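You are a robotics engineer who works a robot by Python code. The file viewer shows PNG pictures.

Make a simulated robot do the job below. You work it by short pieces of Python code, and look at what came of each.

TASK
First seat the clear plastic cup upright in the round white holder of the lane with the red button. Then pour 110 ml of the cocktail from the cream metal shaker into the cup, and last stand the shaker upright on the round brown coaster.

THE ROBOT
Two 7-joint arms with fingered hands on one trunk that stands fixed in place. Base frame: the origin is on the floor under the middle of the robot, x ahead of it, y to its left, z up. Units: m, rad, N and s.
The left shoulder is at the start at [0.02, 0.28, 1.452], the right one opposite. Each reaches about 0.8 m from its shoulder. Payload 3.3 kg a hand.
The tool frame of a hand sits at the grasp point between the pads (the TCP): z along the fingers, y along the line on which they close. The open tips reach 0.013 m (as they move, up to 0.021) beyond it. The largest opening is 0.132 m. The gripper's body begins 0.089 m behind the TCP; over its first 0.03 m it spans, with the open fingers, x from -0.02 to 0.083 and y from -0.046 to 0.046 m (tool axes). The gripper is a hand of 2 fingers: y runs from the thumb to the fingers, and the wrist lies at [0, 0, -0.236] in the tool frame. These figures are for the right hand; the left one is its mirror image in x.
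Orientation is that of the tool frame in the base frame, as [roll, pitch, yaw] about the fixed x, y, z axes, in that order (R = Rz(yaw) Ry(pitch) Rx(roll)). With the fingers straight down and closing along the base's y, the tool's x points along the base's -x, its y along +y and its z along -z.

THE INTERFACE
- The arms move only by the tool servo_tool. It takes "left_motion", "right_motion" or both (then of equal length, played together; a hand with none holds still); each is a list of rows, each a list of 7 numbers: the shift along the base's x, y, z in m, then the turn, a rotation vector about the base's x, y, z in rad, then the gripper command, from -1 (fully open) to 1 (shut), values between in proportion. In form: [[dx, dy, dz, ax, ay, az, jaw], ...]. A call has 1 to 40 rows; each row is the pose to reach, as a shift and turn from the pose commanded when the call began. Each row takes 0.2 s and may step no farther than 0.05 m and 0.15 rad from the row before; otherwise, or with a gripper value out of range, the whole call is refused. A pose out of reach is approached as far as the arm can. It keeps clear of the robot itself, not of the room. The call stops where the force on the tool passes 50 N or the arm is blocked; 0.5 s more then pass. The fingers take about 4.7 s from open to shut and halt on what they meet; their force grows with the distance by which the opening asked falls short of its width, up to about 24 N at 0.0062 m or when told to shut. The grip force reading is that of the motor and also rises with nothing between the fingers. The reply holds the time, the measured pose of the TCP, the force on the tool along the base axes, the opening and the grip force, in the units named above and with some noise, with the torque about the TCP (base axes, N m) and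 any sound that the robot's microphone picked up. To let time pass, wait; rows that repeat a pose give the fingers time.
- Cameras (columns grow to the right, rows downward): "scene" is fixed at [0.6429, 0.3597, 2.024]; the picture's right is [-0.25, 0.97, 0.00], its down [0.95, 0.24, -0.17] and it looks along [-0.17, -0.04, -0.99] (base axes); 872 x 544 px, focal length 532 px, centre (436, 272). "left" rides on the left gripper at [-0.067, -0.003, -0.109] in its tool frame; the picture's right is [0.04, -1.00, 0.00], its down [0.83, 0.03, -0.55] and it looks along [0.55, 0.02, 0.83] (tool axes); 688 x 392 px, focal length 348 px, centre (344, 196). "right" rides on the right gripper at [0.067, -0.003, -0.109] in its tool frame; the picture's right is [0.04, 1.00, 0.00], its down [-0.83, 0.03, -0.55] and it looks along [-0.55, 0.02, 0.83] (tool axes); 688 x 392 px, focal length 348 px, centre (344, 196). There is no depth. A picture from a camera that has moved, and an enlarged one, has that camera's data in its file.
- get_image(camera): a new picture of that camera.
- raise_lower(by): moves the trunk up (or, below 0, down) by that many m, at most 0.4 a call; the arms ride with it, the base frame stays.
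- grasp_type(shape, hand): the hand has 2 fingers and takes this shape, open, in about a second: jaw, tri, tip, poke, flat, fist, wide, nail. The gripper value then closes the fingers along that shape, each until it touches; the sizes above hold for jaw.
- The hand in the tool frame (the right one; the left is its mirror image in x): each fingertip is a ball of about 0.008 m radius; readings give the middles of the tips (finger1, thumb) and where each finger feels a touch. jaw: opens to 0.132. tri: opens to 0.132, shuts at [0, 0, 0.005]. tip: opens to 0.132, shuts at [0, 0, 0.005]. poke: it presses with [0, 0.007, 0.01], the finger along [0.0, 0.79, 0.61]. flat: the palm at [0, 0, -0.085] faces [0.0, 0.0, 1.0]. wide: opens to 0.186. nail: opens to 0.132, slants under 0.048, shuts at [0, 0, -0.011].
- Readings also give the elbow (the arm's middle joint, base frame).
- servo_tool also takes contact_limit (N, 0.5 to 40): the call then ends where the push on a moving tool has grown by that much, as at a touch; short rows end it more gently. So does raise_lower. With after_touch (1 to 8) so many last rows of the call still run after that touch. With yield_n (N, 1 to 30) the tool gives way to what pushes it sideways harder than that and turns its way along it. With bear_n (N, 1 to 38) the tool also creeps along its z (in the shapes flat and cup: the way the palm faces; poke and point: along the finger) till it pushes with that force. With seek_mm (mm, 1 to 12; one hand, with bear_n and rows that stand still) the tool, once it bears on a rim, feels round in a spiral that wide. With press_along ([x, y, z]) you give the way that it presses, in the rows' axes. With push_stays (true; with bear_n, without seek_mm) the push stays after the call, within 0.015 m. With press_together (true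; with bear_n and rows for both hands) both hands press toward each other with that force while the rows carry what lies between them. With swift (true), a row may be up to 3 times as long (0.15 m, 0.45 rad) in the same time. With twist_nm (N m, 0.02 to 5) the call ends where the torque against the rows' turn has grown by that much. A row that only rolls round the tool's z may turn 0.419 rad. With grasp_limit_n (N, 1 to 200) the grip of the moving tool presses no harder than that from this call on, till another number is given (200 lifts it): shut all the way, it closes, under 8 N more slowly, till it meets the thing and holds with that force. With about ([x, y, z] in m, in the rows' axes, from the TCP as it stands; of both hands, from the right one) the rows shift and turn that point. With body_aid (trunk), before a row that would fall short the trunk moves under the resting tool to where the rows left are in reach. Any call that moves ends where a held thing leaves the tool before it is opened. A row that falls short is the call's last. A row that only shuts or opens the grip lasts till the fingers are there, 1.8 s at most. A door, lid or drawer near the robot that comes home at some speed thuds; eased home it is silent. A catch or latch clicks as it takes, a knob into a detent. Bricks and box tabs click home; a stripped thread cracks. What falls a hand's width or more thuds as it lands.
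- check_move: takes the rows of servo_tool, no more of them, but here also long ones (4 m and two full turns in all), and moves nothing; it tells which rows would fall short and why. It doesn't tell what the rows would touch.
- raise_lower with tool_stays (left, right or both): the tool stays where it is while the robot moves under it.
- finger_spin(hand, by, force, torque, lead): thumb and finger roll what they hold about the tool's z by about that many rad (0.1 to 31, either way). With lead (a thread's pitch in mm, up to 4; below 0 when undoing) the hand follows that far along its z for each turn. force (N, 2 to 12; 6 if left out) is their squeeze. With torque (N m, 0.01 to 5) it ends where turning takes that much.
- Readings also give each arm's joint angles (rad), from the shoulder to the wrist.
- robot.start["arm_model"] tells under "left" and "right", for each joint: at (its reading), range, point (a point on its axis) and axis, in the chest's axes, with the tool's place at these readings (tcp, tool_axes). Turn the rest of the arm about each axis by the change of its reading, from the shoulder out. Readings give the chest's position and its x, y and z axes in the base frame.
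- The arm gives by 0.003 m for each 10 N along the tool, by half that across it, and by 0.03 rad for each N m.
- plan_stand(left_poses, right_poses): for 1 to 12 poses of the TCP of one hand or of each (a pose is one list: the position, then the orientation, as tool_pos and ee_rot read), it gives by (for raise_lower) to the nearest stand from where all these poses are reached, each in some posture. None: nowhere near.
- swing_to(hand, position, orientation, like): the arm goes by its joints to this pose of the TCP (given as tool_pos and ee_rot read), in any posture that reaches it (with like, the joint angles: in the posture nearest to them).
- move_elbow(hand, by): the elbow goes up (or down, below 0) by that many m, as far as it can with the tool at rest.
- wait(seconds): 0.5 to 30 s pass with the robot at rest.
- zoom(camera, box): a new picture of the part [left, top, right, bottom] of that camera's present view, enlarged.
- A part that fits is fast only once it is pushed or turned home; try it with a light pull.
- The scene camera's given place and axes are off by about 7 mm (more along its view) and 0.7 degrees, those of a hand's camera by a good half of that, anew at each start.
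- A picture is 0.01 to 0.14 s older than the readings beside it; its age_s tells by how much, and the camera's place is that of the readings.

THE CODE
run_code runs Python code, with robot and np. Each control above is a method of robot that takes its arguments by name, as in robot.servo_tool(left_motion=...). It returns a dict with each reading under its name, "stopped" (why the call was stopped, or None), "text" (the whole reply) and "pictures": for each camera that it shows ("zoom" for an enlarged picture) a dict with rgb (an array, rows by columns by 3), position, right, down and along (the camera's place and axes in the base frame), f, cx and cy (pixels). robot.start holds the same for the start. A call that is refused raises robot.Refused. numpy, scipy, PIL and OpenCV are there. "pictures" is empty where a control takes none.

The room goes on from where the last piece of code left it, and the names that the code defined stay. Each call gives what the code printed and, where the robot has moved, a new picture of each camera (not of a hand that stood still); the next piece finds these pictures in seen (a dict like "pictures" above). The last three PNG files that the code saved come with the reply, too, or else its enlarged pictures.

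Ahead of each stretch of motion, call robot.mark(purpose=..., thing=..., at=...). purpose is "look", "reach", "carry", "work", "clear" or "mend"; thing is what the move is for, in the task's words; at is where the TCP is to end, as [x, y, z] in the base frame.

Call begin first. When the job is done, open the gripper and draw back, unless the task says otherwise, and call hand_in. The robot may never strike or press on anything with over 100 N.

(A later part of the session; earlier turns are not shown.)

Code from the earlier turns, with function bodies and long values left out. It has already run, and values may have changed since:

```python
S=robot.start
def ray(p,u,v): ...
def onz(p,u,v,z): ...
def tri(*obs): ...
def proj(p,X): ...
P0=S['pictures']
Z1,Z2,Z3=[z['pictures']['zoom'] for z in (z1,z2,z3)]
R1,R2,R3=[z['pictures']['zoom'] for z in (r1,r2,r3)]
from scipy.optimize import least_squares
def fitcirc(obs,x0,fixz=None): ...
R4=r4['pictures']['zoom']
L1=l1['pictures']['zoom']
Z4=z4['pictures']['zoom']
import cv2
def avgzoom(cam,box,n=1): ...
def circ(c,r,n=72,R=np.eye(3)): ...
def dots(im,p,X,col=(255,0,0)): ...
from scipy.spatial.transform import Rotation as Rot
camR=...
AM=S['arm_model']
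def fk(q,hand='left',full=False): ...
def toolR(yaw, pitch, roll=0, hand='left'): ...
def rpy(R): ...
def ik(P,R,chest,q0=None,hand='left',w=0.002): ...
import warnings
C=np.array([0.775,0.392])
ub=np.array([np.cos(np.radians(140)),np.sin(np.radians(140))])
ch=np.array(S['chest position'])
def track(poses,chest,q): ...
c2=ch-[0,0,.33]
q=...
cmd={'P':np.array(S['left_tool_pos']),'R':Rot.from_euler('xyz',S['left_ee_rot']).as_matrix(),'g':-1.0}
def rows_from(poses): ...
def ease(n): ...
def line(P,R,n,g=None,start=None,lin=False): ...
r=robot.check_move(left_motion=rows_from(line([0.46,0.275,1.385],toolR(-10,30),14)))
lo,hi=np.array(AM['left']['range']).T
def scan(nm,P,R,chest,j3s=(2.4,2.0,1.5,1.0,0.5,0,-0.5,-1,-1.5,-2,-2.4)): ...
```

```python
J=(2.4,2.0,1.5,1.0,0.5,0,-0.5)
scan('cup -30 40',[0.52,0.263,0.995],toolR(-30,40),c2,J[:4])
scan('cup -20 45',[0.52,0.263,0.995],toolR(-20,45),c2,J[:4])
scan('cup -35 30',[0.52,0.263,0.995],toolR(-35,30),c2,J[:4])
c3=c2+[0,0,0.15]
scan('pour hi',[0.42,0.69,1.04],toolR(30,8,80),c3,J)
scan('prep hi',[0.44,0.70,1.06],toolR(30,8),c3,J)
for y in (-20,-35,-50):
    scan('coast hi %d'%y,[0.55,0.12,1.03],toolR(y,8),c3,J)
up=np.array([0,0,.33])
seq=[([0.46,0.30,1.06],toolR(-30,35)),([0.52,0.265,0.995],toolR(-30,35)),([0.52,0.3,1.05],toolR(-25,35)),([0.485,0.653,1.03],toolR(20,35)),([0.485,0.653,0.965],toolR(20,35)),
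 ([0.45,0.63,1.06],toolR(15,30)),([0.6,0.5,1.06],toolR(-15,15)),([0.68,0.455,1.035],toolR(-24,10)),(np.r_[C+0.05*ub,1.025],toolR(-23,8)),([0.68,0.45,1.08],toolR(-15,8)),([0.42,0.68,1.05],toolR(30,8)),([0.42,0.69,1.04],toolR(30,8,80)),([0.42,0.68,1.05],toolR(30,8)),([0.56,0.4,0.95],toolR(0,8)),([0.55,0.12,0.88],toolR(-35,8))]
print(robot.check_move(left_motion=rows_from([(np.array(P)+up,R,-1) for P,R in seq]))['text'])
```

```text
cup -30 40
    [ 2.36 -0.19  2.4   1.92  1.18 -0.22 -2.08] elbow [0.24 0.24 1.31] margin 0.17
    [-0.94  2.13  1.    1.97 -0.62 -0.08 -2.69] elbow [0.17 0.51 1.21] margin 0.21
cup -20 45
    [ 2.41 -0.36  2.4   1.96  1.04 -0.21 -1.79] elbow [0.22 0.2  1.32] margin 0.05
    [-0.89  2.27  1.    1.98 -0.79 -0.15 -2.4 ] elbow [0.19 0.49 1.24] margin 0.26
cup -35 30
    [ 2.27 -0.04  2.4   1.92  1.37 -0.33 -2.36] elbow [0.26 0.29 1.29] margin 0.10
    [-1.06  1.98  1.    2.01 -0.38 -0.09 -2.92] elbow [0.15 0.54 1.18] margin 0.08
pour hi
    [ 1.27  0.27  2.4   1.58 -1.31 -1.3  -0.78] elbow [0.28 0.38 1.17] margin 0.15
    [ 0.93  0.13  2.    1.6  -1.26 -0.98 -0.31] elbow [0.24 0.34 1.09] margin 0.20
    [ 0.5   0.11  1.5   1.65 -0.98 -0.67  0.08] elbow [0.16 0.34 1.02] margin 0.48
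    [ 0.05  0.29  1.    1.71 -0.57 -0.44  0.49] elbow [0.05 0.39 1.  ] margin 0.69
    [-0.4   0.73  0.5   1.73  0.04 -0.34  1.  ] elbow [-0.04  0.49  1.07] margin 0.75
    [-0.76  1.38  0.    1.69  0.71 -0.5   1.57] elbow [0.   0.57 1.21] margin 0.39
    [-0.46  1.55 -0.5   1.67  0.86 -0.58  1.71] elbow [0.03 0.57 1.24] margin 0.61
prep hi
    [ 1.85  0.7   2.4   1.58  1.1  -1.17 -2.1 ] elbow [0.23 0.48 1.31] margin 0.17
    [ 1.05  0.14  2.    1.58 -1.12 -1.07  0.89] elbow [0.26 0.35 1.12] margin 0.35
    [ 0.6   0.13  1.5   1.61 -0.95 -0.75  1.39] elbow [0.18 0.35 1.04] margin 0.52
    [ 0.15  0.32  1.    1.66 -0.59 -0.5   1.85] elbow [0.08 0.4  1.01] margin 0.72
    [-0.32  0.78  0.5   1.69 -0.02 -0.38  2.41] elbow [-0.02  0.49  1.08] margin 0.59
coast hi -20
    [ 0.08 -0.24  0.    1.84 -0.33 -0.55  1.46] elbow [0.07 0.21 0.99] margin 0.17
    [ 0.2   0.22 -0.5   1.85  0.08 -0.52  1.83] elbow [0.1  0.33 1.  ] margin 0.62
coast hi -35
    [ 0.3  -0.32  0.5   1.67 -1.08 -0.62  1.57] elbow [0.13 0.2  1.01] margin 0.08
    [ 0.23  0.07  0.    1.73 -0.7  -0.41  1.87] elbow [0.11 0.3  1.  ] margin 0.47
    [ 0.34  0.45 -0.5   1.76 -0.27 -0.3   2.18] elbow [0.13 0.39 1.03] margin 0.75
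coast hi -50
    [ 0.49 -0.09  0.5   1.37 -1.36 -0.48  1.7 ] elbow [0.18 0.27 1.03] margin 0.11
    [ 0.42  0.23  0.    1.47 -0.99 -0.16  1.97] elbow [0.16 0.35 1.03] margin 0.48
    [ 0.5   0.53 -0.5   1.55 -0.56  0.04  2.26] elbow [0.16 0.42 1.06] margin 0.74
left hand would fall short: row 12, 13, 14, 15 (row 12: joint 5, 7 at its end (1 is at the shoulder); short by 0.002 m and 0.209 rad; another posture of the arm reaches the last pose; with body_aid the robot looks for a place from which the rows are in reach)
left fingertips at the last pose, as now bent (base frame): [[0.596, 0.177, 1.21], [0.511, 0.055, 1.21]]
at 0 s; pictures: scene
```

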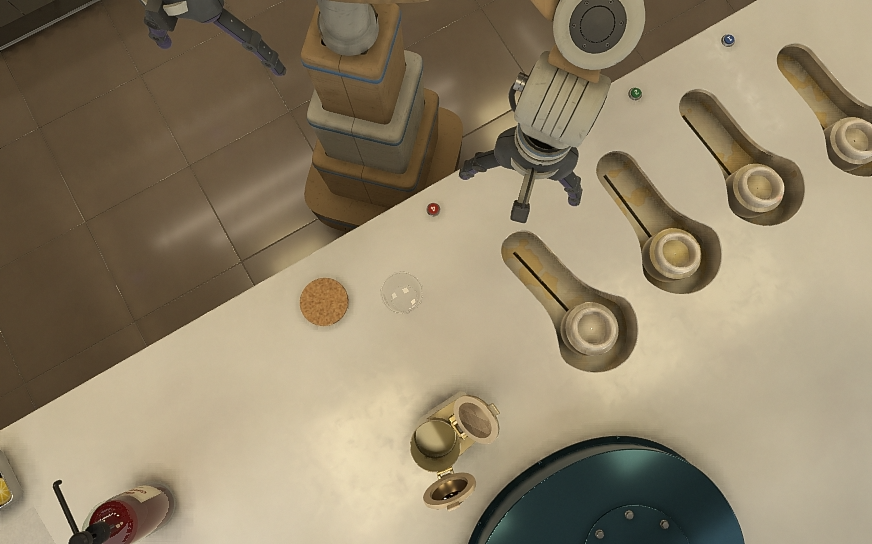

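```python
def ikc(P,R,chest,q0,w=0.004,wc=0.002):
    mid=(lo+hi)/2;half=(hi-lo)/2
    q0=np.clip(q0,lo+.011,hi-.011)
    def res(q):
        p,r=fk(q)
        return np.r_[p+chest-P,0.3*Rot.from_matrix(r@R.T).as_rotvec(),w*(q-q0),wc*(q-mid)/half]
    s=least_squares(res,q0,bounds=(lo+.01,hi-.01),max_nfev=30)
    return s.x,np.linalg.norm(s.fun[:6])
def track2(poses,q,wc=0.002):
    chest=poses[0][3]
    for nm,P,R,c in poses:
        p,r=fk(q);p=p+chest;rv=Rot.from_matrix(R@r.T).as_rotvec();ez=9
        for s in np.linspace(0,1,9)[1:]:
            cc=chest+(c-chest)*s
            q,e=ikc(p+(np.array(P)-p)*s,Rot.from_rotvec(rv*s).as_matrix()@r,cc,q,wc=wc)
            pts=fk(q,full=True)[2]+cc;ez=min(ez,pts[3][2])
        chest=c
        print('%-6s'%nm,'err %.4f'%e,np.round(q,2),'elbow',np.round(pts[3],3),'min %.3f'%ez,'j5',np.round(pts[4],2),'wr',np.round(pts[5],2))
    return q
cA=ch-[0,0,.12];cB=ch-[0,0,.33]
for q0 in ([0.3,0,0,1.8,0,-1.0,1.5],[0.45,0.3,-0.5,1.8,0.4,-1.0,1.7]):
  q,e=ik(np.array([0.47,0.275,1.15]),toolR(-10,25),ch,q0)
  track2([('pre',[0.47,0.275,1.15],toolR(-10,25),ch),('low',[0.47,0.275,1.03],toolR(-10,25),cA),('cup',[0.52,0.263,0.995],toolR(-10,25),cA),('up',[0.52,0.3,1.05],toolR(-5,25),cA),('hold',[0.485,0.653,0.965],toolR(25,25),cA),
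 ('back',[0.45,0.62,1.07],toolR(20,20),cA),('mid',[0.6,0.5,1.2],toolR(-15,12),cA),('presh',[0.66,0.46,1.245],toolR(-24,10),cA),('presh',[0.66,0.46,1.035],toolR(-24,10),cB),('sh',np.r_[C+0.05*ub,1.025],toolR(-23,8),cB),
 ('lift',np.r_[C+0.05*ub,1.175],toolR(-23,8),c3),('prep',[0.44,0.70,1.08],toolR(30,8),c3),('pour',[0.42,0.69,1.04],toolR(30,8,80),c3),('prep',[0.44,0.70,1.08],toolR(30,8),c3),('m',[0.56,0.4,1.08],toolR(0,8),c3),('coast',[0.55,0.12,1.03],toolR(-35,8),c3)],q,wc=0.0005)
  print()
```

```text
pre    err 0.0000 [-0.14  0.23  0.09  2.15 -0.45 -0.8   2.03] elbow [0.01  0.349 1.169] min 1.167 j5 [0.2  0.35 1.23] wr [0.26 0.31 1.25]
low    err 0.0000 [-0.14  0.25  0.07  2.15 -0.43 -0.8   2.04] elbow [0.009 0.354 1.05 ] min 1.050 j5 [0.2  0.35 1.11] wr [0.26 0.31 1.13]
cup    err 0.0000 [-0.    0.2  -0.02  1.88 -0.28 -0.69  1.87] elbow [0.048 0.336 1.047] min 1.047 j5 [0.24 0.33 1.08] wr [0.31 0.3  1.09]
up     err 0.0000 [ 0.04  0.25  0.05  2.03 -0.38 -0.88  2.04] elbow [0.061 0.355 1.053] min 1.048 j5 [0.25 0.35 1.12] wr [0.31 0.32 1.15]
hold   err 0.0000 [ 0.03  0.53  0.44  1.33 -0.28 -0.39  2.07] elbow [0.054 0.439 1.089] min 1.056 j5 [0.22 0.54 1.07] wr [0.29 0.56 1.06]
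back   err 0.0000 [-0.18  0.57  0.65  1.8  -0.52 -0.53  2.32] elbow [0.001 0.452 1.097] min 1.089 j5 [0.17 0.54 1.15] wr [0.24 0.54 1.15]
mid    err 0.0000 [ 0.55  0.84  0.2   1.31 -0.93 -0.11  2.35] elbow [0.144 0.5   1.185] min 1.104 j5 [0.31 0.58 1.26] wr [0.38 0.56 1.25]
presh  err 0.0001 [ 1.05  0.78 -0.13  0.81 -1.02  0.04  2.15] elbow [0.216 0.482 1.254] min 1.191 j5 [0.38 0.58 1.3 ] wr [0.45 0.55 1.29]
presh  err 0.0000 [ 1.05  0.78 -0.14  0.81 -1.01  0.04  2.16] elbow [0.216 0.483 1.045] min 1.045 j5 [0.38 0.58 1.09] wr [0.45 0.55 1.08]
sh     err 0.0006 [ 1.44  0.56 -1.18  0.25 -0.42  0.62  2.6 ] elbow [0.279 0.414 1.101] min 1.050 j5 [0.46 0.5  1.09] wr [0.52 0.52 1.06]
lift   err 0.0000 [ 1.44  0.58 -1.22  0.28 -0.38  0.62  2.65] elbow [0.277 0.417 1.249] min 1.119 j5 [0.46 0.5  1.24] wr [0.52 0.52 1.21]
prep   err 0.0000 [-0.69  1.21  0.33  1.72  0.35 -0.46  2.84] elbow [-0.019  0.556  1.184] min 1.184 j5 [0.17 0.58 1.11] wr [0.24 0.58 1.11]
pour   err 0.0001 [-0.77  1.43 -0.05  1.69  0.76 -0.52  1.62] elbow [0.011 0.568 1.224] min 1.191 j5 [0.15 0.57 1.08] wr [0.22 0.57 1.07]
prep   err 0.0000 [-0.61  1.13  0.36  1.73  0.27 -0.45  2.77] elbow [-0.024  0.548  1.164] min 1.164 j5 [0.17 0.58 1.11] wr [0.24 0.58 1.11]
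m      err 0.0000 [ 0.15  0.87 -0.29  1.93  0.08 -0.54  2.43] elbow [0.075 0.497 1.084] min 1.084 j5 [0.26 0.43 1.1 ] wr [0.33 0.4  1.11]
coast  err 0.0000 [ 0.4   0.53 -0.64  1.76 -0.16 -0.29  2.26] elbow [0.141 0.413 1.042] min 1.042 j5 [0.31 0.3  1.06] wr [0.36 0.25 1.06]

pre    err 0.0000 [-0.03  0.74 -0.43  2.15  0.04 -0.77  2.29] elbow [0.04  0.469 1.23 ] min 1.230 j5 [0.2  0.36 1.24] wr [0.26 0.31 1.25]
low    err 0.0000 [-0.03  0.74 -0.43  2.15  0.04 -0.77  2.29] elbow [0.04  0.469 1.11 ] min 1.110 j5 [0.2  0.36 1.12] wr [0.26 0.31 1.13]
cup    err 0.0000 [ 0.12  0.61 -0.5   1.88  0.03 -0.67  2.23] elbow [0.075 0.435 1.091] min 1.091 j5 [0.25 0.34 1.09] wr [0.31 0.3  1.09]
up     err 0.0000 [ 0.15  0.7  -0.39  2.04 -0.1  -0.85  2.39] elbow [0.08  0.459 1.109] min 1.093 j5 [0.25 0.36 1.14] wr [0.31 0.32 1.15]
hold   err 0.0000 [-0.04  0.89 -0.09  1.34  0.01 -0.34  2.6 ] elbow [0.04  0.506 1.148] min 1.118 j5 [0.22 0.55 1.08] wr [0.29 0.56 1.06]
back   err 0.0000 [-0.51  1.04  0.31  1.81 -0.03 -0.46  2.74] elbow [-0.025  0.536  1.198] min 1.154 j5 [0.17 0.55 1.16] wr [0.24 0.54 1.15]
mid    err 0.0001 [ 0.55  1.09 -0.22  1.38 -0.57  0.07  2.64] elbow [0.117 0.535 1.227] min 1.205 j5 [0.31 0.57 1.27] wr [0.38 0.56 1.25]
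presh  err 0.0000 [ 1.08  0.91 -0.51  0.93 -0.79  0.24  2.43] elbow [0.199 0.501 1.266] min 1.229 j5 [0.38 0.57 1.31] wr [0.45 0.55 1.29]
presh  err 0.0000 [ 1.08  0.91 -0.51  0.93 -0.79  0.24  2.43] elbow [0.199 0.501 1.056] min 1.056 j5 [0.38 0.57 1.1 ] wr [0.45 0.55 1.08]
sh     err 0.0006 [ 1.44  0.57 -1.18  0.27 -0.42  0.62  2.61] elbow [0.278 0.416 1.1  ] min 1.058 j5 [0.46 0.5  1.09] wr [0.52 0.52 1.06]
lift   err 0.0000 [ 1.43  0.58 -1.22  0.29 -0.38  0.62  2.66] elbow [0.276 0.418 1.248] min 1.119 j5 [0.46 0.5  1.23] wr [0.52 0.52 1.21]
prep   err 0.0000 [-0.69  1.21  0.33  1.72  0.35 -0.46  2.84] elbow [-0.019  0.556  1.184] min 1.184 j5 [0.17 0.58 1.11] wr [0.24 0.58 1.11]
pour   err 0.0001 [-0.77  1.43 -0.05  1.69  0.76 -0.52  1.62] elbow [0.011 0.568 1.224] min 1.191 j5 [0.15 0.57 1.08] wr [0.22 0.57 1.07]
prep   err 0.0000 [-0.61  1.13  0.36  1.73  0.27 -0.45  2.77] elbow [-0.024  0.548  1.164] min 1.164 j5 [0.17 0.58 1.11] wr [0.24 0.58 1.11]
m      err 0.0000 [ 0.15  0.87 -0.29  1.93  0.08 -0.54  2.43] elbow [0.075 0.497 1.084] min 1.084 j5 [0.26 0.43 1.1 ] wr [0.33 0.4  1.11]
coast  err 0.0000 [ 0.4   0.53 -0.64  1.76 -0.16 -0.29  2.26] elbow [0.141 0.413 1.042] min 1.042 j5 [0.31 0.3  1.06] wr [0.36 0.25 1.06]
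at 0 s; pictures: none, as the robot has not moved
```

```python
Ppre=np.array([0.46,0.262,1.15]);Rc=toolR(0,22)
qg,e=ik(Ppre,Rc,ch,[-0.1,0.4,-0.1,2.15,-0.2,-0.8,2.0]);print(qg,e)
q0=np.array(S['left_joint angles'])
for s in np.linspace(0,1,11):
    p,r,pts=fk(q0+(qg-q0)*s,full=True);print(round(s,1),np.round(p+ch,2),'wr',np.round(pts[5]+ch,2),'el',np.round(pts[3]+ch,2))
```

```text
[-0.2119  0.1    -0.1985  2.1831  0.2493 -0.7739  1.5294] 5.118831457423267e-05
0.0 [0.39 0.41 1.34] wr [0.39 0.41 1.58] el [0.23 0.25 1.66]
0.1 [0.35 0.51 1.28] wr [0.37 0.46 1.51] el [0.27 0.27 1.6 ]
0.2 [0.29 0.6  1.26] wr [0.34 0.51 1.47] el [0.3  0.27 1.54]
0.3 [0.23 0.69 1.29] wr [0.31 0.53 1.45] el [0.31 0.28 1.47]
0.4 [0.21 0.74 1.37] wr [0.29 0.54 1.45] el [0.31 0.29 1.4 ]
0.5 [0.23 0.75 1.45] wr [0.29 0.52 1.45] el [0.29 0.29 1.34]
0.6 [0.31 0.72 1.5 ] wr [0.31 0.49 1.44] el [0.25 0.3  1.27]
0.7 [0.41 0.64 1.49] wr [0.32 0.45 1.41] el [0.2  0.3  1.22]
0.8 [0.5  0.53 1.42] wr [0.32 0.39 1.35] el [0.14 0.3  1.18]
0.9 [0.52 0.4  1.29] wr [0.3  0.33 1.29] el [0.06 0.3  1.16]
1.0 [0.46 0.26 1.15] wr [0.24 0.26 1.24] el [-0.01  0.3   1.16]
at 0 s; pictures: none, as the robot has not moved
```

```python
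def show(r):
    print('t',r['t'],'stopped',r['stopped'])
    for k in r:
        if k.startswith('left') or k in('chest position',) or 'sound' in k or 'heard' in k: print(' ',k,r[k])
    extra=[l for l in r['text'].split('\n') if not l.startswith(('left_','right_','t:','chest','trunk'))]
    if extra: print(extra)
Ppre=np.array([0.46,0.268,1.15]);Rc=toolR(-5,22)
qg,e=ik(Ppre,Rc,ch,[-0.1,0.45,-0.1,2.15,-0.2,-0.8,2.0]);print(qg,e)
robot.mark(purpose='reach',thing='clear plastic cup',at=[0.52,0.263,0.995])
try:
    r=robot.swing_to(hand='left',position=Ppre.tolist(),orientation=rpy(Rc),like=qg.tolist());show(r)
    cmd.update(P=Ppre.copy(),R=Rc.copy())
except robot.Refused as ex: print('refused',ex)
```

```text
[-0.2108  0.2727 -0.1524  2.184   0.0339 -0.7614  1.8091] 2.4310318220272906e-05
t 8.8 stopped None
  left_tool_pos [0.4605, 0.269, 1.1485]
  left_ee_rot [-3.132, 1.185, 3.063]
  left_contact_force [0.5, 0.6, 0.3]
  left_torque [-0.02, -0.03, -0.01]
  left_width 0.1321
  left_grasp_force 0.0
  left_shape jaw
  left_fingertips [[-0.0007, 0.0743, 0.0053], [0.0003, -0.074, 0.0042]]
  left_joint angles [-0.213, 0.279, -0.154, 2.197, 0.035, -0.77, 1.813]
  left_elbow [-0.011, 0.3589, 1.1711]
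  chest position [0.0036, 0.0016, 1.4524]
at 9 s; pictures: scene, left
```

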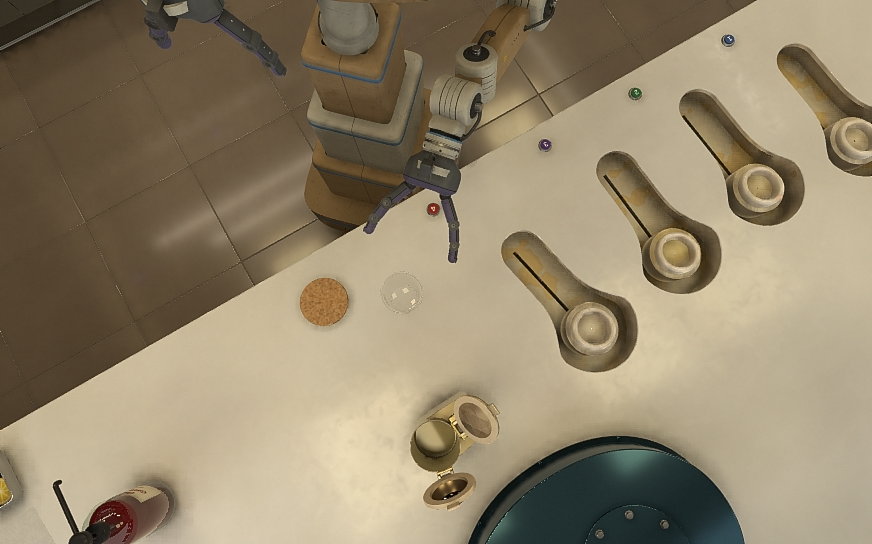

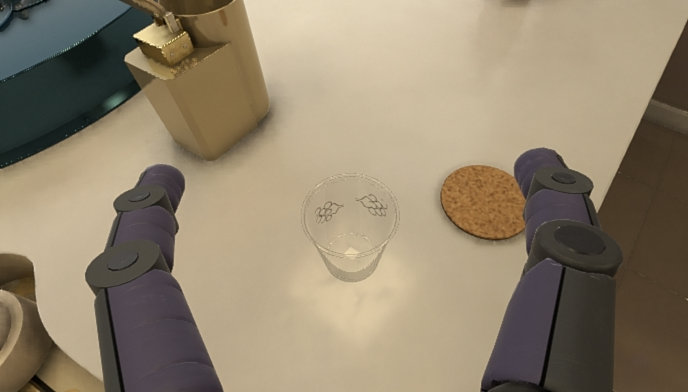

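```python
V1=dict(seen);st1=r
LA=avgzoom('left',[95,0,315,170]);LB=avgzoom('left',[280,165,420,290]);LC=avgzoom('left',[425,155,545,250])
for p in (LA,LB,LC):print(p['f'],p['cx'],p['cy'])
```

```text
802.3 664.5 452.0
1091.1 325.2 97.2
1435.7 -237.8 169.2
at 9 s; pictures: 041_zoom.png, 042_zoom.png, 043_zoom.png
```

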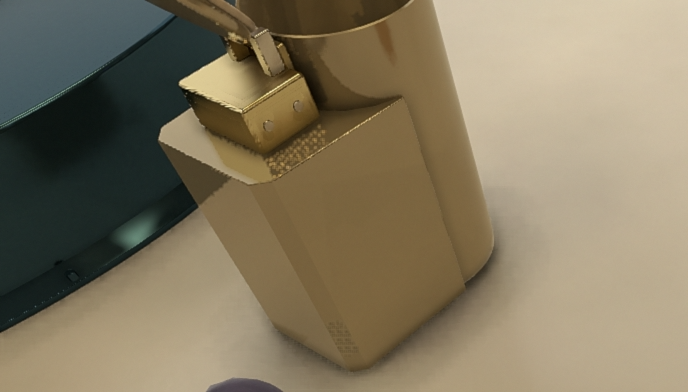

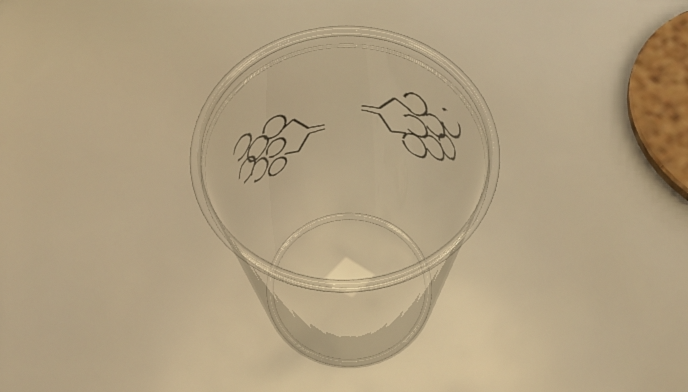

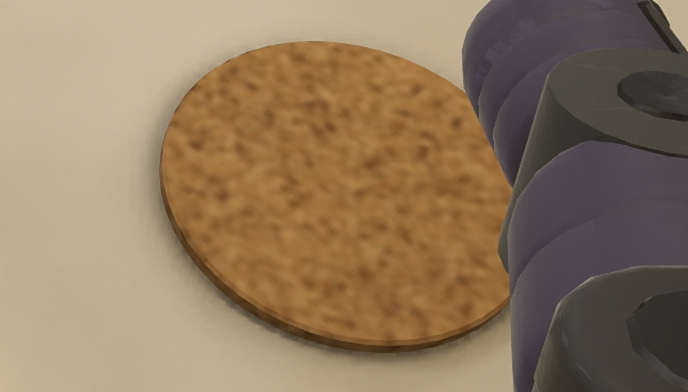

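```python
ZF=avgzoom('scene',[345,185,490,275]);ZB=avgzoom('scene',[520,70,665,160])
RB=avgzoom('right',[340,115,455,190])
Rl=Rot.from_euler('xyz',st1['left_ee_rot']).as_matrix()
tips1=np.array(st1['left_tool_pos'])+np.array(st1['left_fingertips'])@Rl.T
print(tips1,proj(ZF,tips1),ZF['f']*0.008/0.9)
def blob(p,u,v,rad=12):
    im=p['rgb'].astype(float);u=int(u);v=int(v)
    v0=max(v-rad,0);w=im[v0:v+rad+1,u-rad:u+rad+1];bg=np.median(np.r_[w[0],w[-1],w[:,0],w[:,-1]],0)
    m=(np.linalg.norm(w-bg,axis=2)>60).astype(np.uint8)
    cs=cv2.findContours(m,cv2.RETR_EXTERNAL,cv2.CHAIN_APPROX_NONE)[0];h=cv2.convexHull(np.vstack(cs));M=cv2.moments(h)
    return u-rad+M['m10']/M['m00']+.5,v0+M['m01']/M['m00']+.5
print(blob(P0['left'],438,64,15),blob(P0['left'],314,185),blob(P0['left'],240,258,10),blob(P0['right'],516,14,14))
```

```text
[[0.4721 0.3426 1.1469]
 [0.4578 0.1949 1.1469]] [[638.2402 466.752 ]
 [142.3282 291.8205]] 28.439111111111114
(437.90595611285266, 64.00992685475444) (314.1209912536443, 185.1977648202138) (240.55840455840456, 257.3874643874644) (515.745670995671, 14.552489177489175)
at 9 s; pictures: 044_zoom.png, 045_zoom.png, 046_zoom.png
```

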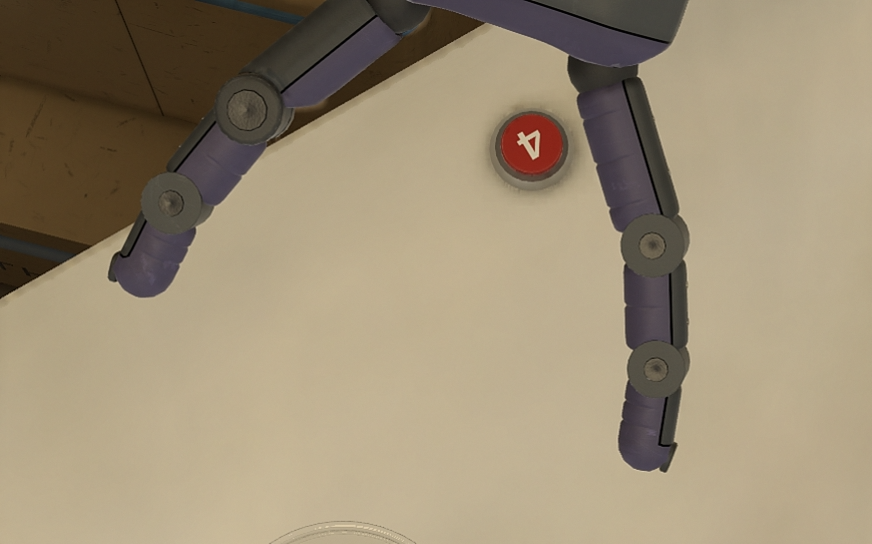

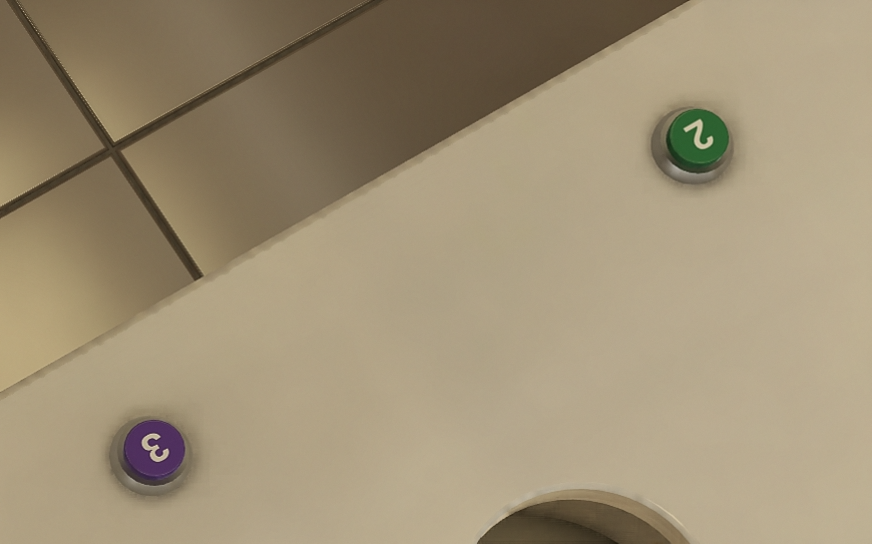

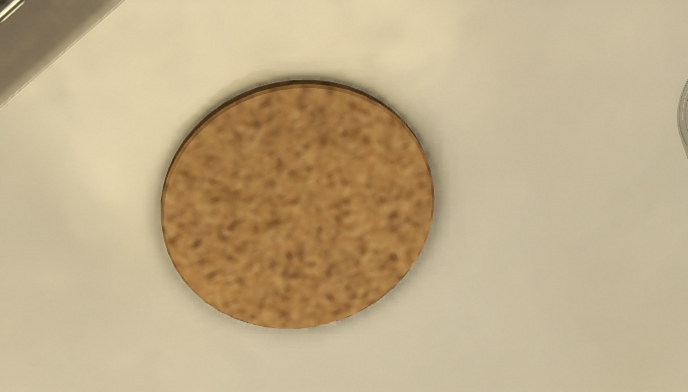

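```python
def corr(p,e):
    B=np.c_[p['right'],p['down'],p['along']]
    B2=B@Rot.from_rotvec(e[3:]).as_matrix()
    q=dict(p);q.update(position=np.array(p['position'])+B@e[:3],right=B2[:,0],down=B2[:,1],along=B2[:,2]);return q
VAR={'scene':np.zeros(6),'left':np.zeros(6),'right':np.zeros(6),'zt':[0.924],
 'red':[.33,.27,.93],'pur':[.15,.45,.93],'grn':[-.04,.64,.93],'dot3':[.29,.8,.89],'dot4':[.49,.655,.89],
 'rim':[.528,.262,1.015,.041],'bot':[.528,.262,.928,.027],'coa':[.575,.103,.928,.05],'b0':[.738,.366,.925],'t0':[.738,.366,1.05],
 'srim':[.775,.392,1.083,.043],'ring3':[.29,.8,.92,.045],'ring4':[.49,.655,.92,.045],'b1':[.68,.42,.925]}
PTS=[('red','scene',ZF,532,144),('red','left',P0['left'],438.5,64.5),('red','right',R3,316,34),('pur','scene',ZB,155,448),('pur','left',P0['left'],314.3,186),
 ('grn','scene',ZB,699,136),('grn','left',P0['left'],240.3,258.5),('dot3','scene',Z3,716,111),('dot3','left',L1,341,216),('dot4','scene',Z3,441,358.5),('dot4','right',R3,685,263),
 ('b0','scene',Z4,259,163),('b0','right',R4,252,91),('b0','left',LA,465,288),('t0','scene',Z4,252,202),('t0','left',LA,403,97),('b1','scene',Z4,451,38),('b1','left',LA,368,368)]
KNOWN=[(tips1[0],'scene',ZF,645,445),(tips1[1],'scene',ZF,146,271)]
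CIR=[('rim','scene',Z2,[(519,233),(754,233),(636,116),(636,350)]),('rim','right',R1,[(216,238),(419,192),(340,127),(295,303)]),('rim','left',LB,[(190,158),(499,158),(346,26),(344,292)]),
 ('bot','scene',Z2,[(579,262),(723,262),(651,190),(651,334)]),('bot','right',R1,[(192,145),(312,120),(264,78),(240,188)]),('bot','left',LB,[(266,290),(432,290),(349,212),(349,367)]),
 ('coa','scene',Z2,[(81,285),(345,280),(217,151),(210,412)]),('coa','right',RB,[(162,212),(434,198),(305,85),(290,329)]),('coa','left',LC,[(161,160),(312,41),(385,345),(450,80),(230,285)]),
 ('srim','scene',Z4,[(152,368),(455,362),(303,209),(303,523)]),('srim','right',R4,[(303,342),(312,320),(338,298)]),('srim','left',LA,[(310,38),(360,29),(400,10)]),
 ('ring3','scene',Z3,[(650,108),(789,108),(720,40),(720,178)]),('ring3','left',L1,[(209,192),(300,124),(432,245),(355,312)]),
 ('ring4','scene',Z3,[(372,358),(517,358),(443,287),(443,430)])]
def extra(v):
    zt=v['zt'][0]
    return [(v['red'][2]-v['pur'][2])/.001,(v['red'][2]-v['grn'][2])/.001,(v['red'][2]-zt-.008)/.004,(v['dot3'][2]-v['dot4'][2])/.001,(v['coa'][2]-zt-.005)/.001,(v['bot'][2]-zt-.002)/.001,(v['b0'][2]-zt-.001)/.002,(v['b1'][2]-v['b0'][2])/.001,
      *((v['rim'][:2]-v['bot'][:2])/.0005),(v['ring3'][2]-v['ring4'][2])/.001,*((v['ring3'][:2]-v['dot3'][:2])/.001),*((v['ring4'][:2]-v['dot4'][:2])/.001)]
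EXTRA=[extra]
def BA():
    keys=list(VAR);x0=np.concatenate([np.array(VAR[k],float) for k in keys])
    def un(x):
        v={};i=0
        for k in keys: n=len(VAR[k]);v[k]=x[i:i+n];i+=n
        return v
    def res(x):
        v=un(x);r=[*(v['scene']/np.r_[.005,.005,.008,.008,.008,.008]),*(v['left']/np.r_[.003,.003,.004,.005,.005,.005]),*(v['right']/np.r_[.003,.003,.004,.005,.005,.005])]
        for n,c,p,u,w in PTS+KNOWN:
            X=v[n][:3] if isinstance(n,str) else n
            q=corr(p,v[c]);d=(X-q['position'])@q['along'];r+=list((proj(q,X)-[u,w])/q['f']*d/(.0007 if isinstance(n,str) else .001))
        for n,c,p,pts in CIR:
            q=corr(p,v[c])
            for u,w in pts:
                X=onz(q,u,w,v[n][2]);r.append((np.hypot(*(X[:2]-v[n][:2]))-v[n][3])/.0007)
        for f in EXTRA:r+=list(f(v))
        return np.array(r)
    s=least_squares(res,x0,loss='soft_l1',f_scale=2);VAR.update(un(s.x));print('rms',np.sqrt(np.mean(s.fun**2)),'max',np.abs(s.fun).max())
    for k in keys:print(k,VAR[k])
BA()
cs=lambda p:corr(p,VAR['scene']);cl=lambda p:corr(p,VAR['left'])
zb=VAR['t0'][2]
for u,v in[(403,97),(271,181),(250,185),(159,141),(162,127)]:print(onz(cl(LA),u,v,zb))
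for u,v in[(252,202),(430,86),(447,424),(542,340)]:print('s',onz(cs(Z4),u,v,zb))
for u,v in[(465,288),(368,368),(347,370),(275,326)]:print('b',onz(cl(LA),u,v,VAR['b0'][2]))
```

```text
rms 1.0105259410062197 max 9.689655643107036
scene [-0.0005 -0.001   0.005  -0.0076 -0.0014 -0.0023]
left [-0.0014  0.0009 -0.0061 -0.0026  0.0029  0.0054]
right [ 0.0006  0.0007  0.0033  0.0009 -0.0021 -0.0027]
zt [0.9178]
red [0.3337 0.273  0.9259]
pur [0.1336 0.4728 0.9257]
grn [-0.0343  0.6408  0.9258]
dot3 [0.2954 0.7964 0.9011]
dot4 [0.4964 0.6563 0.9009]
rim [0.533  0.2624 1.0075 0.0414]
bot [0.5329 0.2624 0.9196 0.0278]
coa [0.5819 0.1031 0.9231 0.0499]
b0 [0.7443 0.3673 0.9186]
t0 [0.7442 0.3671 1.0417]
srim [0.7805 0.3922 1.0764 0.0432]
ring3 [0.296  0.7958 0.9117 0.0461]
ring4 [0.4969 0.6559 0.9115 0.0452]
b1 [0.6884 0.4198 0.9186]
[0.7443 0.3671 1.0417]
[0.6899 0.4198 1.0417]
[0.6885 0.4285 1.0417]
[0.7275 0.4765 1.0417]
[0.7384 0.4777 1.0417]
s [0.7442 0.367  1.0417]
s [0.6983 0.4102 1.0417]
s [0.7912 0.4386 1.0417]
s [0.7611 0.4601 1.0417]
b [0.7439 0.3674 0.9186]
b [0.6884 0.4197 0.9186]
b [0.6886 0.4314 0.9186]
b [0.7286 0.4776 0.9186]
at 9 s; pictures: none, as the robot has not moved
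```

```python
robot.mark(purpose='reach',thing='clear plastic cup',at=[0.522,0.263,0.988])
r=robot.raise_lower(by=-0.11);show(r)
cmd['P']=cmd['P']+[0,0,-0.11]
st2=r
```

```text
t 10.8 stopped None
  left_tool_pos [0.4614, 0.2696, 1.0396]
  left_ee_rot [-3.138, 1.184, 3.061]
  left_contact_force [-0.2, -1.3, -0.6]
  left_torque [0.02, 0.03, 0.0]
  left_width 0.1321
  left_grasp_force 0.0
  left_shape jaw
  left_fingertips [[-0.0007, 0.0743, 0.0053], [0.0003, -0.074, 0.0042]]
  left_joint angles [-0.223, 0.129, -0.021, 2.196, -0.112, -0.768, 1.747]
  left_elbow [-0.0162, 0.3156, 1.0563]
  chest position [0.003, 0.0016, 1.3423]
at 11 s; pictures: scene, right, left
```

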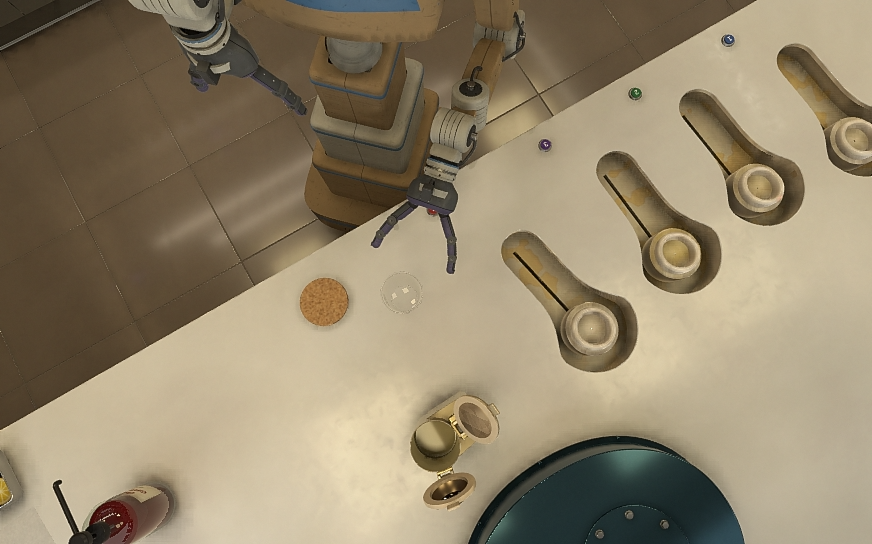

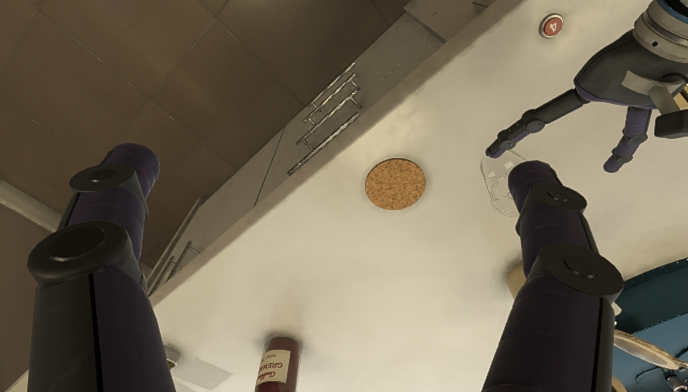

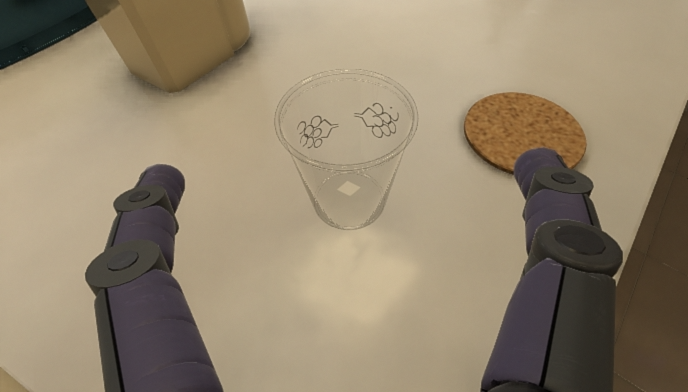

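```python
V2=dict(seen)
LD=avgzoom('left',[255,62,440,170]);LE=avgzoom('left',[270,150,430,240])
```

```text
at 11 s; pictures: 049_zoom.png, 050_zoom.png
```

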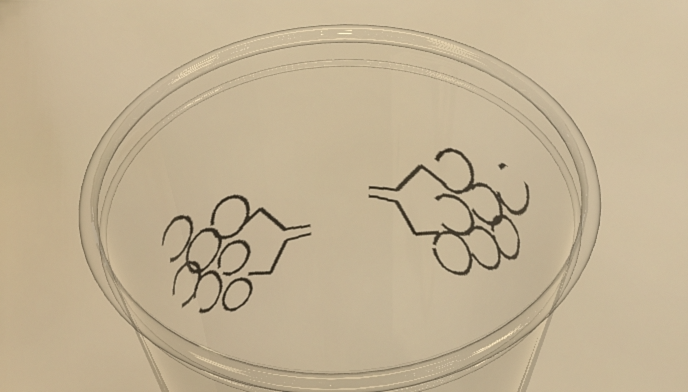

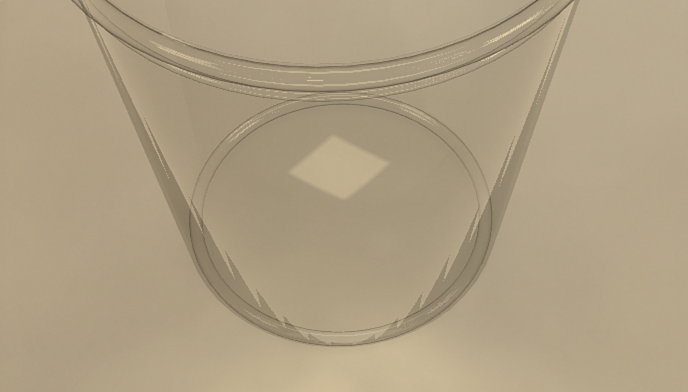

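```python
CIR+=[('rim','left',LD,[(79,205),(601,205),(345,24)]),('rim','left',LE,[(325,91)]),('bot','left',LE,[(189,222),(492,222),(341,96),(340,346)])]
BA()
def linedist(p,u,v,c):
    o,d=ray(p,u,v);t=((np.array(c[:2])-o[:2])@d[:2])/(d[:2]@d[:2]);X=o+t*d;return np.hypot(*(X[:2]-c[:2])),X[2]
for u,v in[(86,13),(573,13),(138,135),(535,135),(185,243),(497,243)]:print(linedist(cl(LE),u,v,VAR['rim']))
print(fitcirc([(cl(LE),[(203,220),(479,220),(341,104),(340,332)])],[.533,.262,.92,.025],fixz=VAR['zt'][0]+.0015))
```

```text
rms 0.9871185156665641 max 9.672711311255853
scene [-0.0007 -0.001   0.0044 -0.0076 -0.0012 -0.0025]
left [-0.0014  0.0008 -0.0062 -0.0032  0.0029  0.0052]
right [ 0.0006  0.0009  0.0029  0.0012 -0.0022 -0.0029]
zt [0.9174]
red [0.3336 0.273  0.9257]
pur [0.1333 0.4729 0.9255]
grn [-0.0348  0.641   0.9256]
dot3 [0.295  0.7969 0.9007]
dot4 [0.4963 0.6567 0.9005]
rim [0.533  0.2624 1.0075 0.0414]
bot [0.5329 0.2625 0.9191 0.0277]
coa [0.5819 0.103  0.9229 0.05  ]
b0 [0.7444 0.3675 0.9183]
t0 [0.7443 0.3672 1.0415]
srim [0.7807 0.3924 1.0762 0.0432]
ring3 [0.2956 0.7963 0.9113 0.0462]
ring4 [0.4968 0.6563 0.9111 0.0453]
b1 [0.6885 0.42   0.9183]
(np.float64(0.0362180189055111), np.float64(0.9862516604239256))
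(np.float64(0.03577019741078033), np.float64(0.9813446240805372))
(np.float64(0.032855598841088046), np.float64(0.954804647842557))
(np.float64(0.032792550678393526), np.float64(0.9501408112554937))
(np.float64(0.028940039281269966), np.float64(0.9197225561980426))
(np.float64(0.028706599431748307), np.float64(0.915157280954632))
(array([0.5332, 0.2625, 0.9189, 0.0251]), np.float64(0.00012314043476649786))
at 11 s; pictures: none, as the robot has not moved
```

```python
def go(poses,quiet=False,**kw):
    r=robot.servo_tool(left_motion=rows_from(poses),**kw)
    P,R,g=poses[-1]
    if r['stopped'] is None: cmd.update(P=np.array(P,float),R=R.copy(),g=g)
    else: cmd.update(P=np.array(r['left_tool_pos']),R=Rot.from_euler('xyz',r['left_ee_rot']).as_matrix(),g=g)
    if not quiet: show(r)
    return r
def gw(w): return 1-2*w/0.132
def pose(r): return np.array(r['left_tool_pos']),Rot.from_euler('xyz',r['left_ee_rot']).as_matrix()
def tips(r):
    P,R=pose(r);return P+np.array(r['left_fingertips'])@R.T
Pg=np.array([0.533,0.2620,0.984])-0.011*Rc[:,2]
print(Pg)
r=go(line(Pg,Rc,8,g=gw(0.098)));print(tips(r),tips(r).mean(0))
```

```text
[0.5228 0.2629 0.9881]
t 13.4 stopped None
  left_tool_pos [0.5217, 0.2628, 0.9873]
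  left_ee_rot [-3.133, 1.184, 3.061]
  left_contact_force [-0.3, -0.6, 0.2]
  left_torque [-0.01, -0.02, -0.01]
  left_width 0.0956
  left_grasp_force 0.0
  left_shape jaw
  left_fingertips [[-0.0006, 0.0574, 0.0048], [-0.0004, -0.0579, 0.0039]]
  left_joint angles [-0.049, 0.089, -0.051, 1.838, -0.075, -0.588, 1.681]
  left_elbow [0.036, 0.3038, 1.0485]
  left joints allow a turn about the tool's z of [5.934, -1.047]
  chest position [0.0035, 0.0015, 1.3423]
["left joints allow a turn about the tool's z of: [5.934, -1.047]"]
[[0.5314 0.3196 0.9859]
 [0.5203 0.2048 0.9864]] [0.5259 0.2622 0.9861]
at 13 s; pictures: scene, left
```

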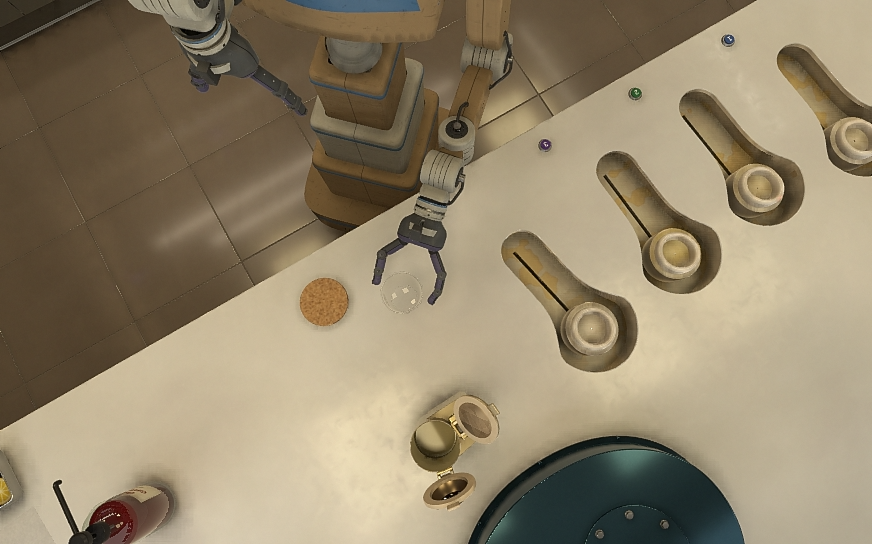

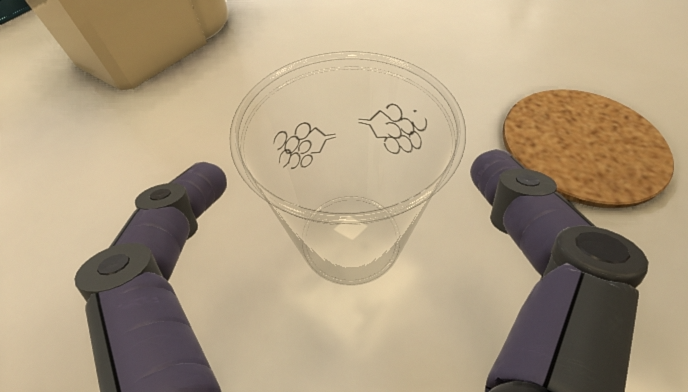

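```python
V3=dict(seen);st3=r
ZG=avgzoom('scene',[340,215,485,320])
print(proj(cs(ZG),tips(st3)))
print(fitcirc([(cl(V3['left']),[(230,134),(466,134),(350,51),(346,222)])],[.533,.262,1,.04],fixz=1.0075))
```

```text
[[531.972  443.0801]
 [246.1914 339.8377]]
(array([0.5353, 0.2621, 1.0075, 0.042 ]), np.float64(0.00011743454301151729))
at 13 s; pictures: 053_zoom.png
```

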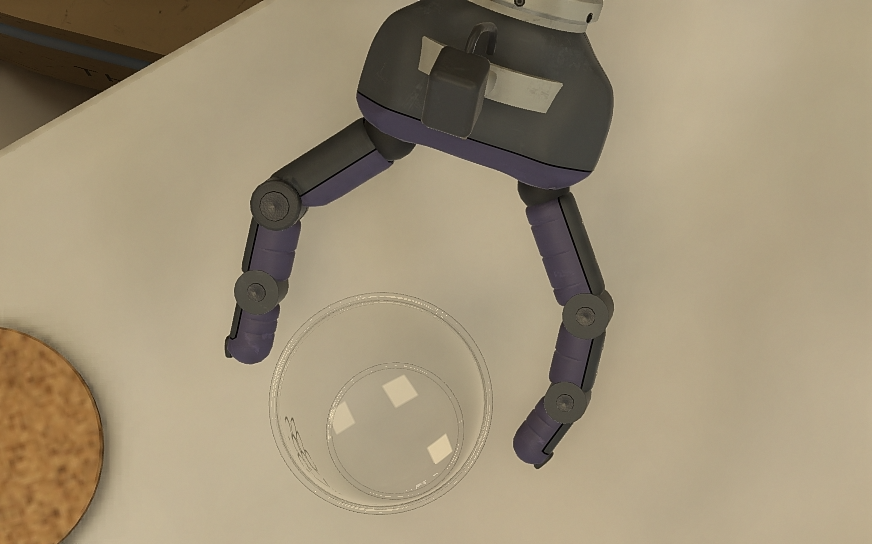

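```python
KNOWN+=[(tips(st3)[0],'scene',ZG,533,444),(tips(st3)[1],'scene',ZG,249,343)]
Pg2=Pg+np.array([0.0085,-0.0006,0])
r=go(line(Pg2,Rc,3,g=gw(0.08))+[(Pg2,Rc,1.0)]*2,grasp_limit_n=4);print(tips(r).mean(0))
```

```text
t 15.4 stopped None
  left_tool_pos [0.5307, 0.2636, 0.9902]
  left_ee_rot [-3.133, 1.184, 3.061]
  left_contact_force [-0.9, 0.6, -0.9]
  left_mean force [0.34, 0.14, -0.32]
  left_torque [-0.01, 0.0, 0.01]
  left_width 0.0676
  left_grasp_force 3.7
  left_shape jaw
  left_fingertips [[-0.0005, 0.0391, 0.004], [-0.0003, -0.046, 0.0054]]
  left_touch [[-0.0001, 0.0337, 0.0028], [-0.0011, -0.039, 0.0044]]
  left_joint angles [-0.019, 0.084, -0.052, 1.81, -0.075, -0.59, 1.679]
  left_elbow [0.0437, 0.303, 1.0532]
  left joints allow a turn about the tool's z of [6.109, -1.047]
  chest position [0.0049, 0.0017, 1.3414]
["left joints allow a turn about the tool's z of: [6.109, -1.047]"]
[0.5349 0.2598 0.9888]
at 15 s; pictures: scene, left
```

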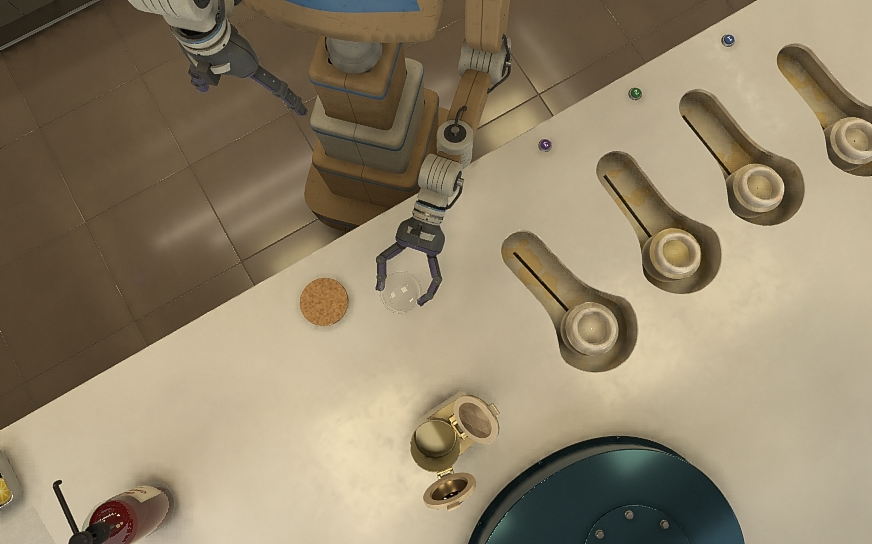

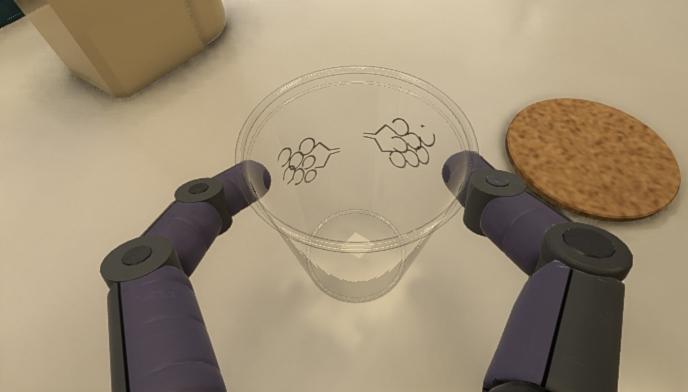

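```python
st4=r;V4=dict(seen)
from scipy.interpolate import PchipInterpolator,CubicSpline
def path(keys,n,ts=None):
    # keys: rows of x,y,z,yaw,pitch,roll,g ; smooth curve with eased timing
    K=np.array(keys,float)
    if ts is None:
        d=np.linalg.norm(np.diff(K[:,:3],axis=0),axis=1)+0.002*np.linalg.norm(np.diff(K[:,3:6],axis=0),axis=1)+0.02;ts=np.r_[0,np.cumsum(d)]/d.sum()
    f=PchipInterpolator(ts,K)
    return [(k[:3],toolR(*k[3:6]),float(np.clip(k[6],-1,1))) for k in f(ease(n))]
cupT=np.array([0,-0.003,0.004]);Rh=toolR(22,22)
Ph=np.array([0.4965,0.6563,1.003])-Rh@cupT
ps=path([[*cmd['P'],-5,22,0,1],[0.531,0.272,1.03,-4,22,0,1],[0.525,0.45,1.055,8,22,0,1],[Ph[0]+.002,Ph[1]-.012,1.035,21,22,0,1],[*Ph,22,22,0,1]],22)
print(robot.check_move(left_motion=rows_from(ps))['text'])
robot.mark(purpose='carry',thing='clear plastic cup',at=[float(Ph[0]),float(Ph[1]),0.972])
r=go(ps);st5=r
LF=avgzoom('left',[200,50,520,380]);ZH=avgzoom('scene',[520,280,665,372])
```

```text
every row is in reach
left fingertips at the last pose, as now bent (base frame): [[0.482, 0.696, 1.003], [0.513, 0.617, 1.003]]
t 20.3 stopped None
  left_tool_pos [0.493, 0.6563, 1.0035]
  left_ee_rot [-3.136, 1.183, -2.748]
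  left_contact_force [-0.5, -0.1, -0.5]
  left_torque [0.03, 0.01, 0.01]
  left_width 0.0669
  left_grasp_force 4.0
  left_shape jaw
  left_fingertips [[-0.0005, 0.0391, 0.004], [0.0006, -0.045, 0.0052]]
  left_touch [[-0.0001, 0.0332, 0.0042], [-0.0009, -0.038, 0.0051]]
  left_joint angles [0.054, 0.518, 0.56, 1.379, -0.405, -0.391, 2.035]
  left_elbow [0.058, 0.4392, 1.0986]
  left joints allow a turn about the tool's z of [6.283, -4.538]
  chest position [0.0056, 0.0024, 1.3402]
["left joints allow a turn about the tool's z of: [6.283, -4.538]"]
at 20 s; pictures: scene, left, 058_zoom.png, 059_zoom.png
```

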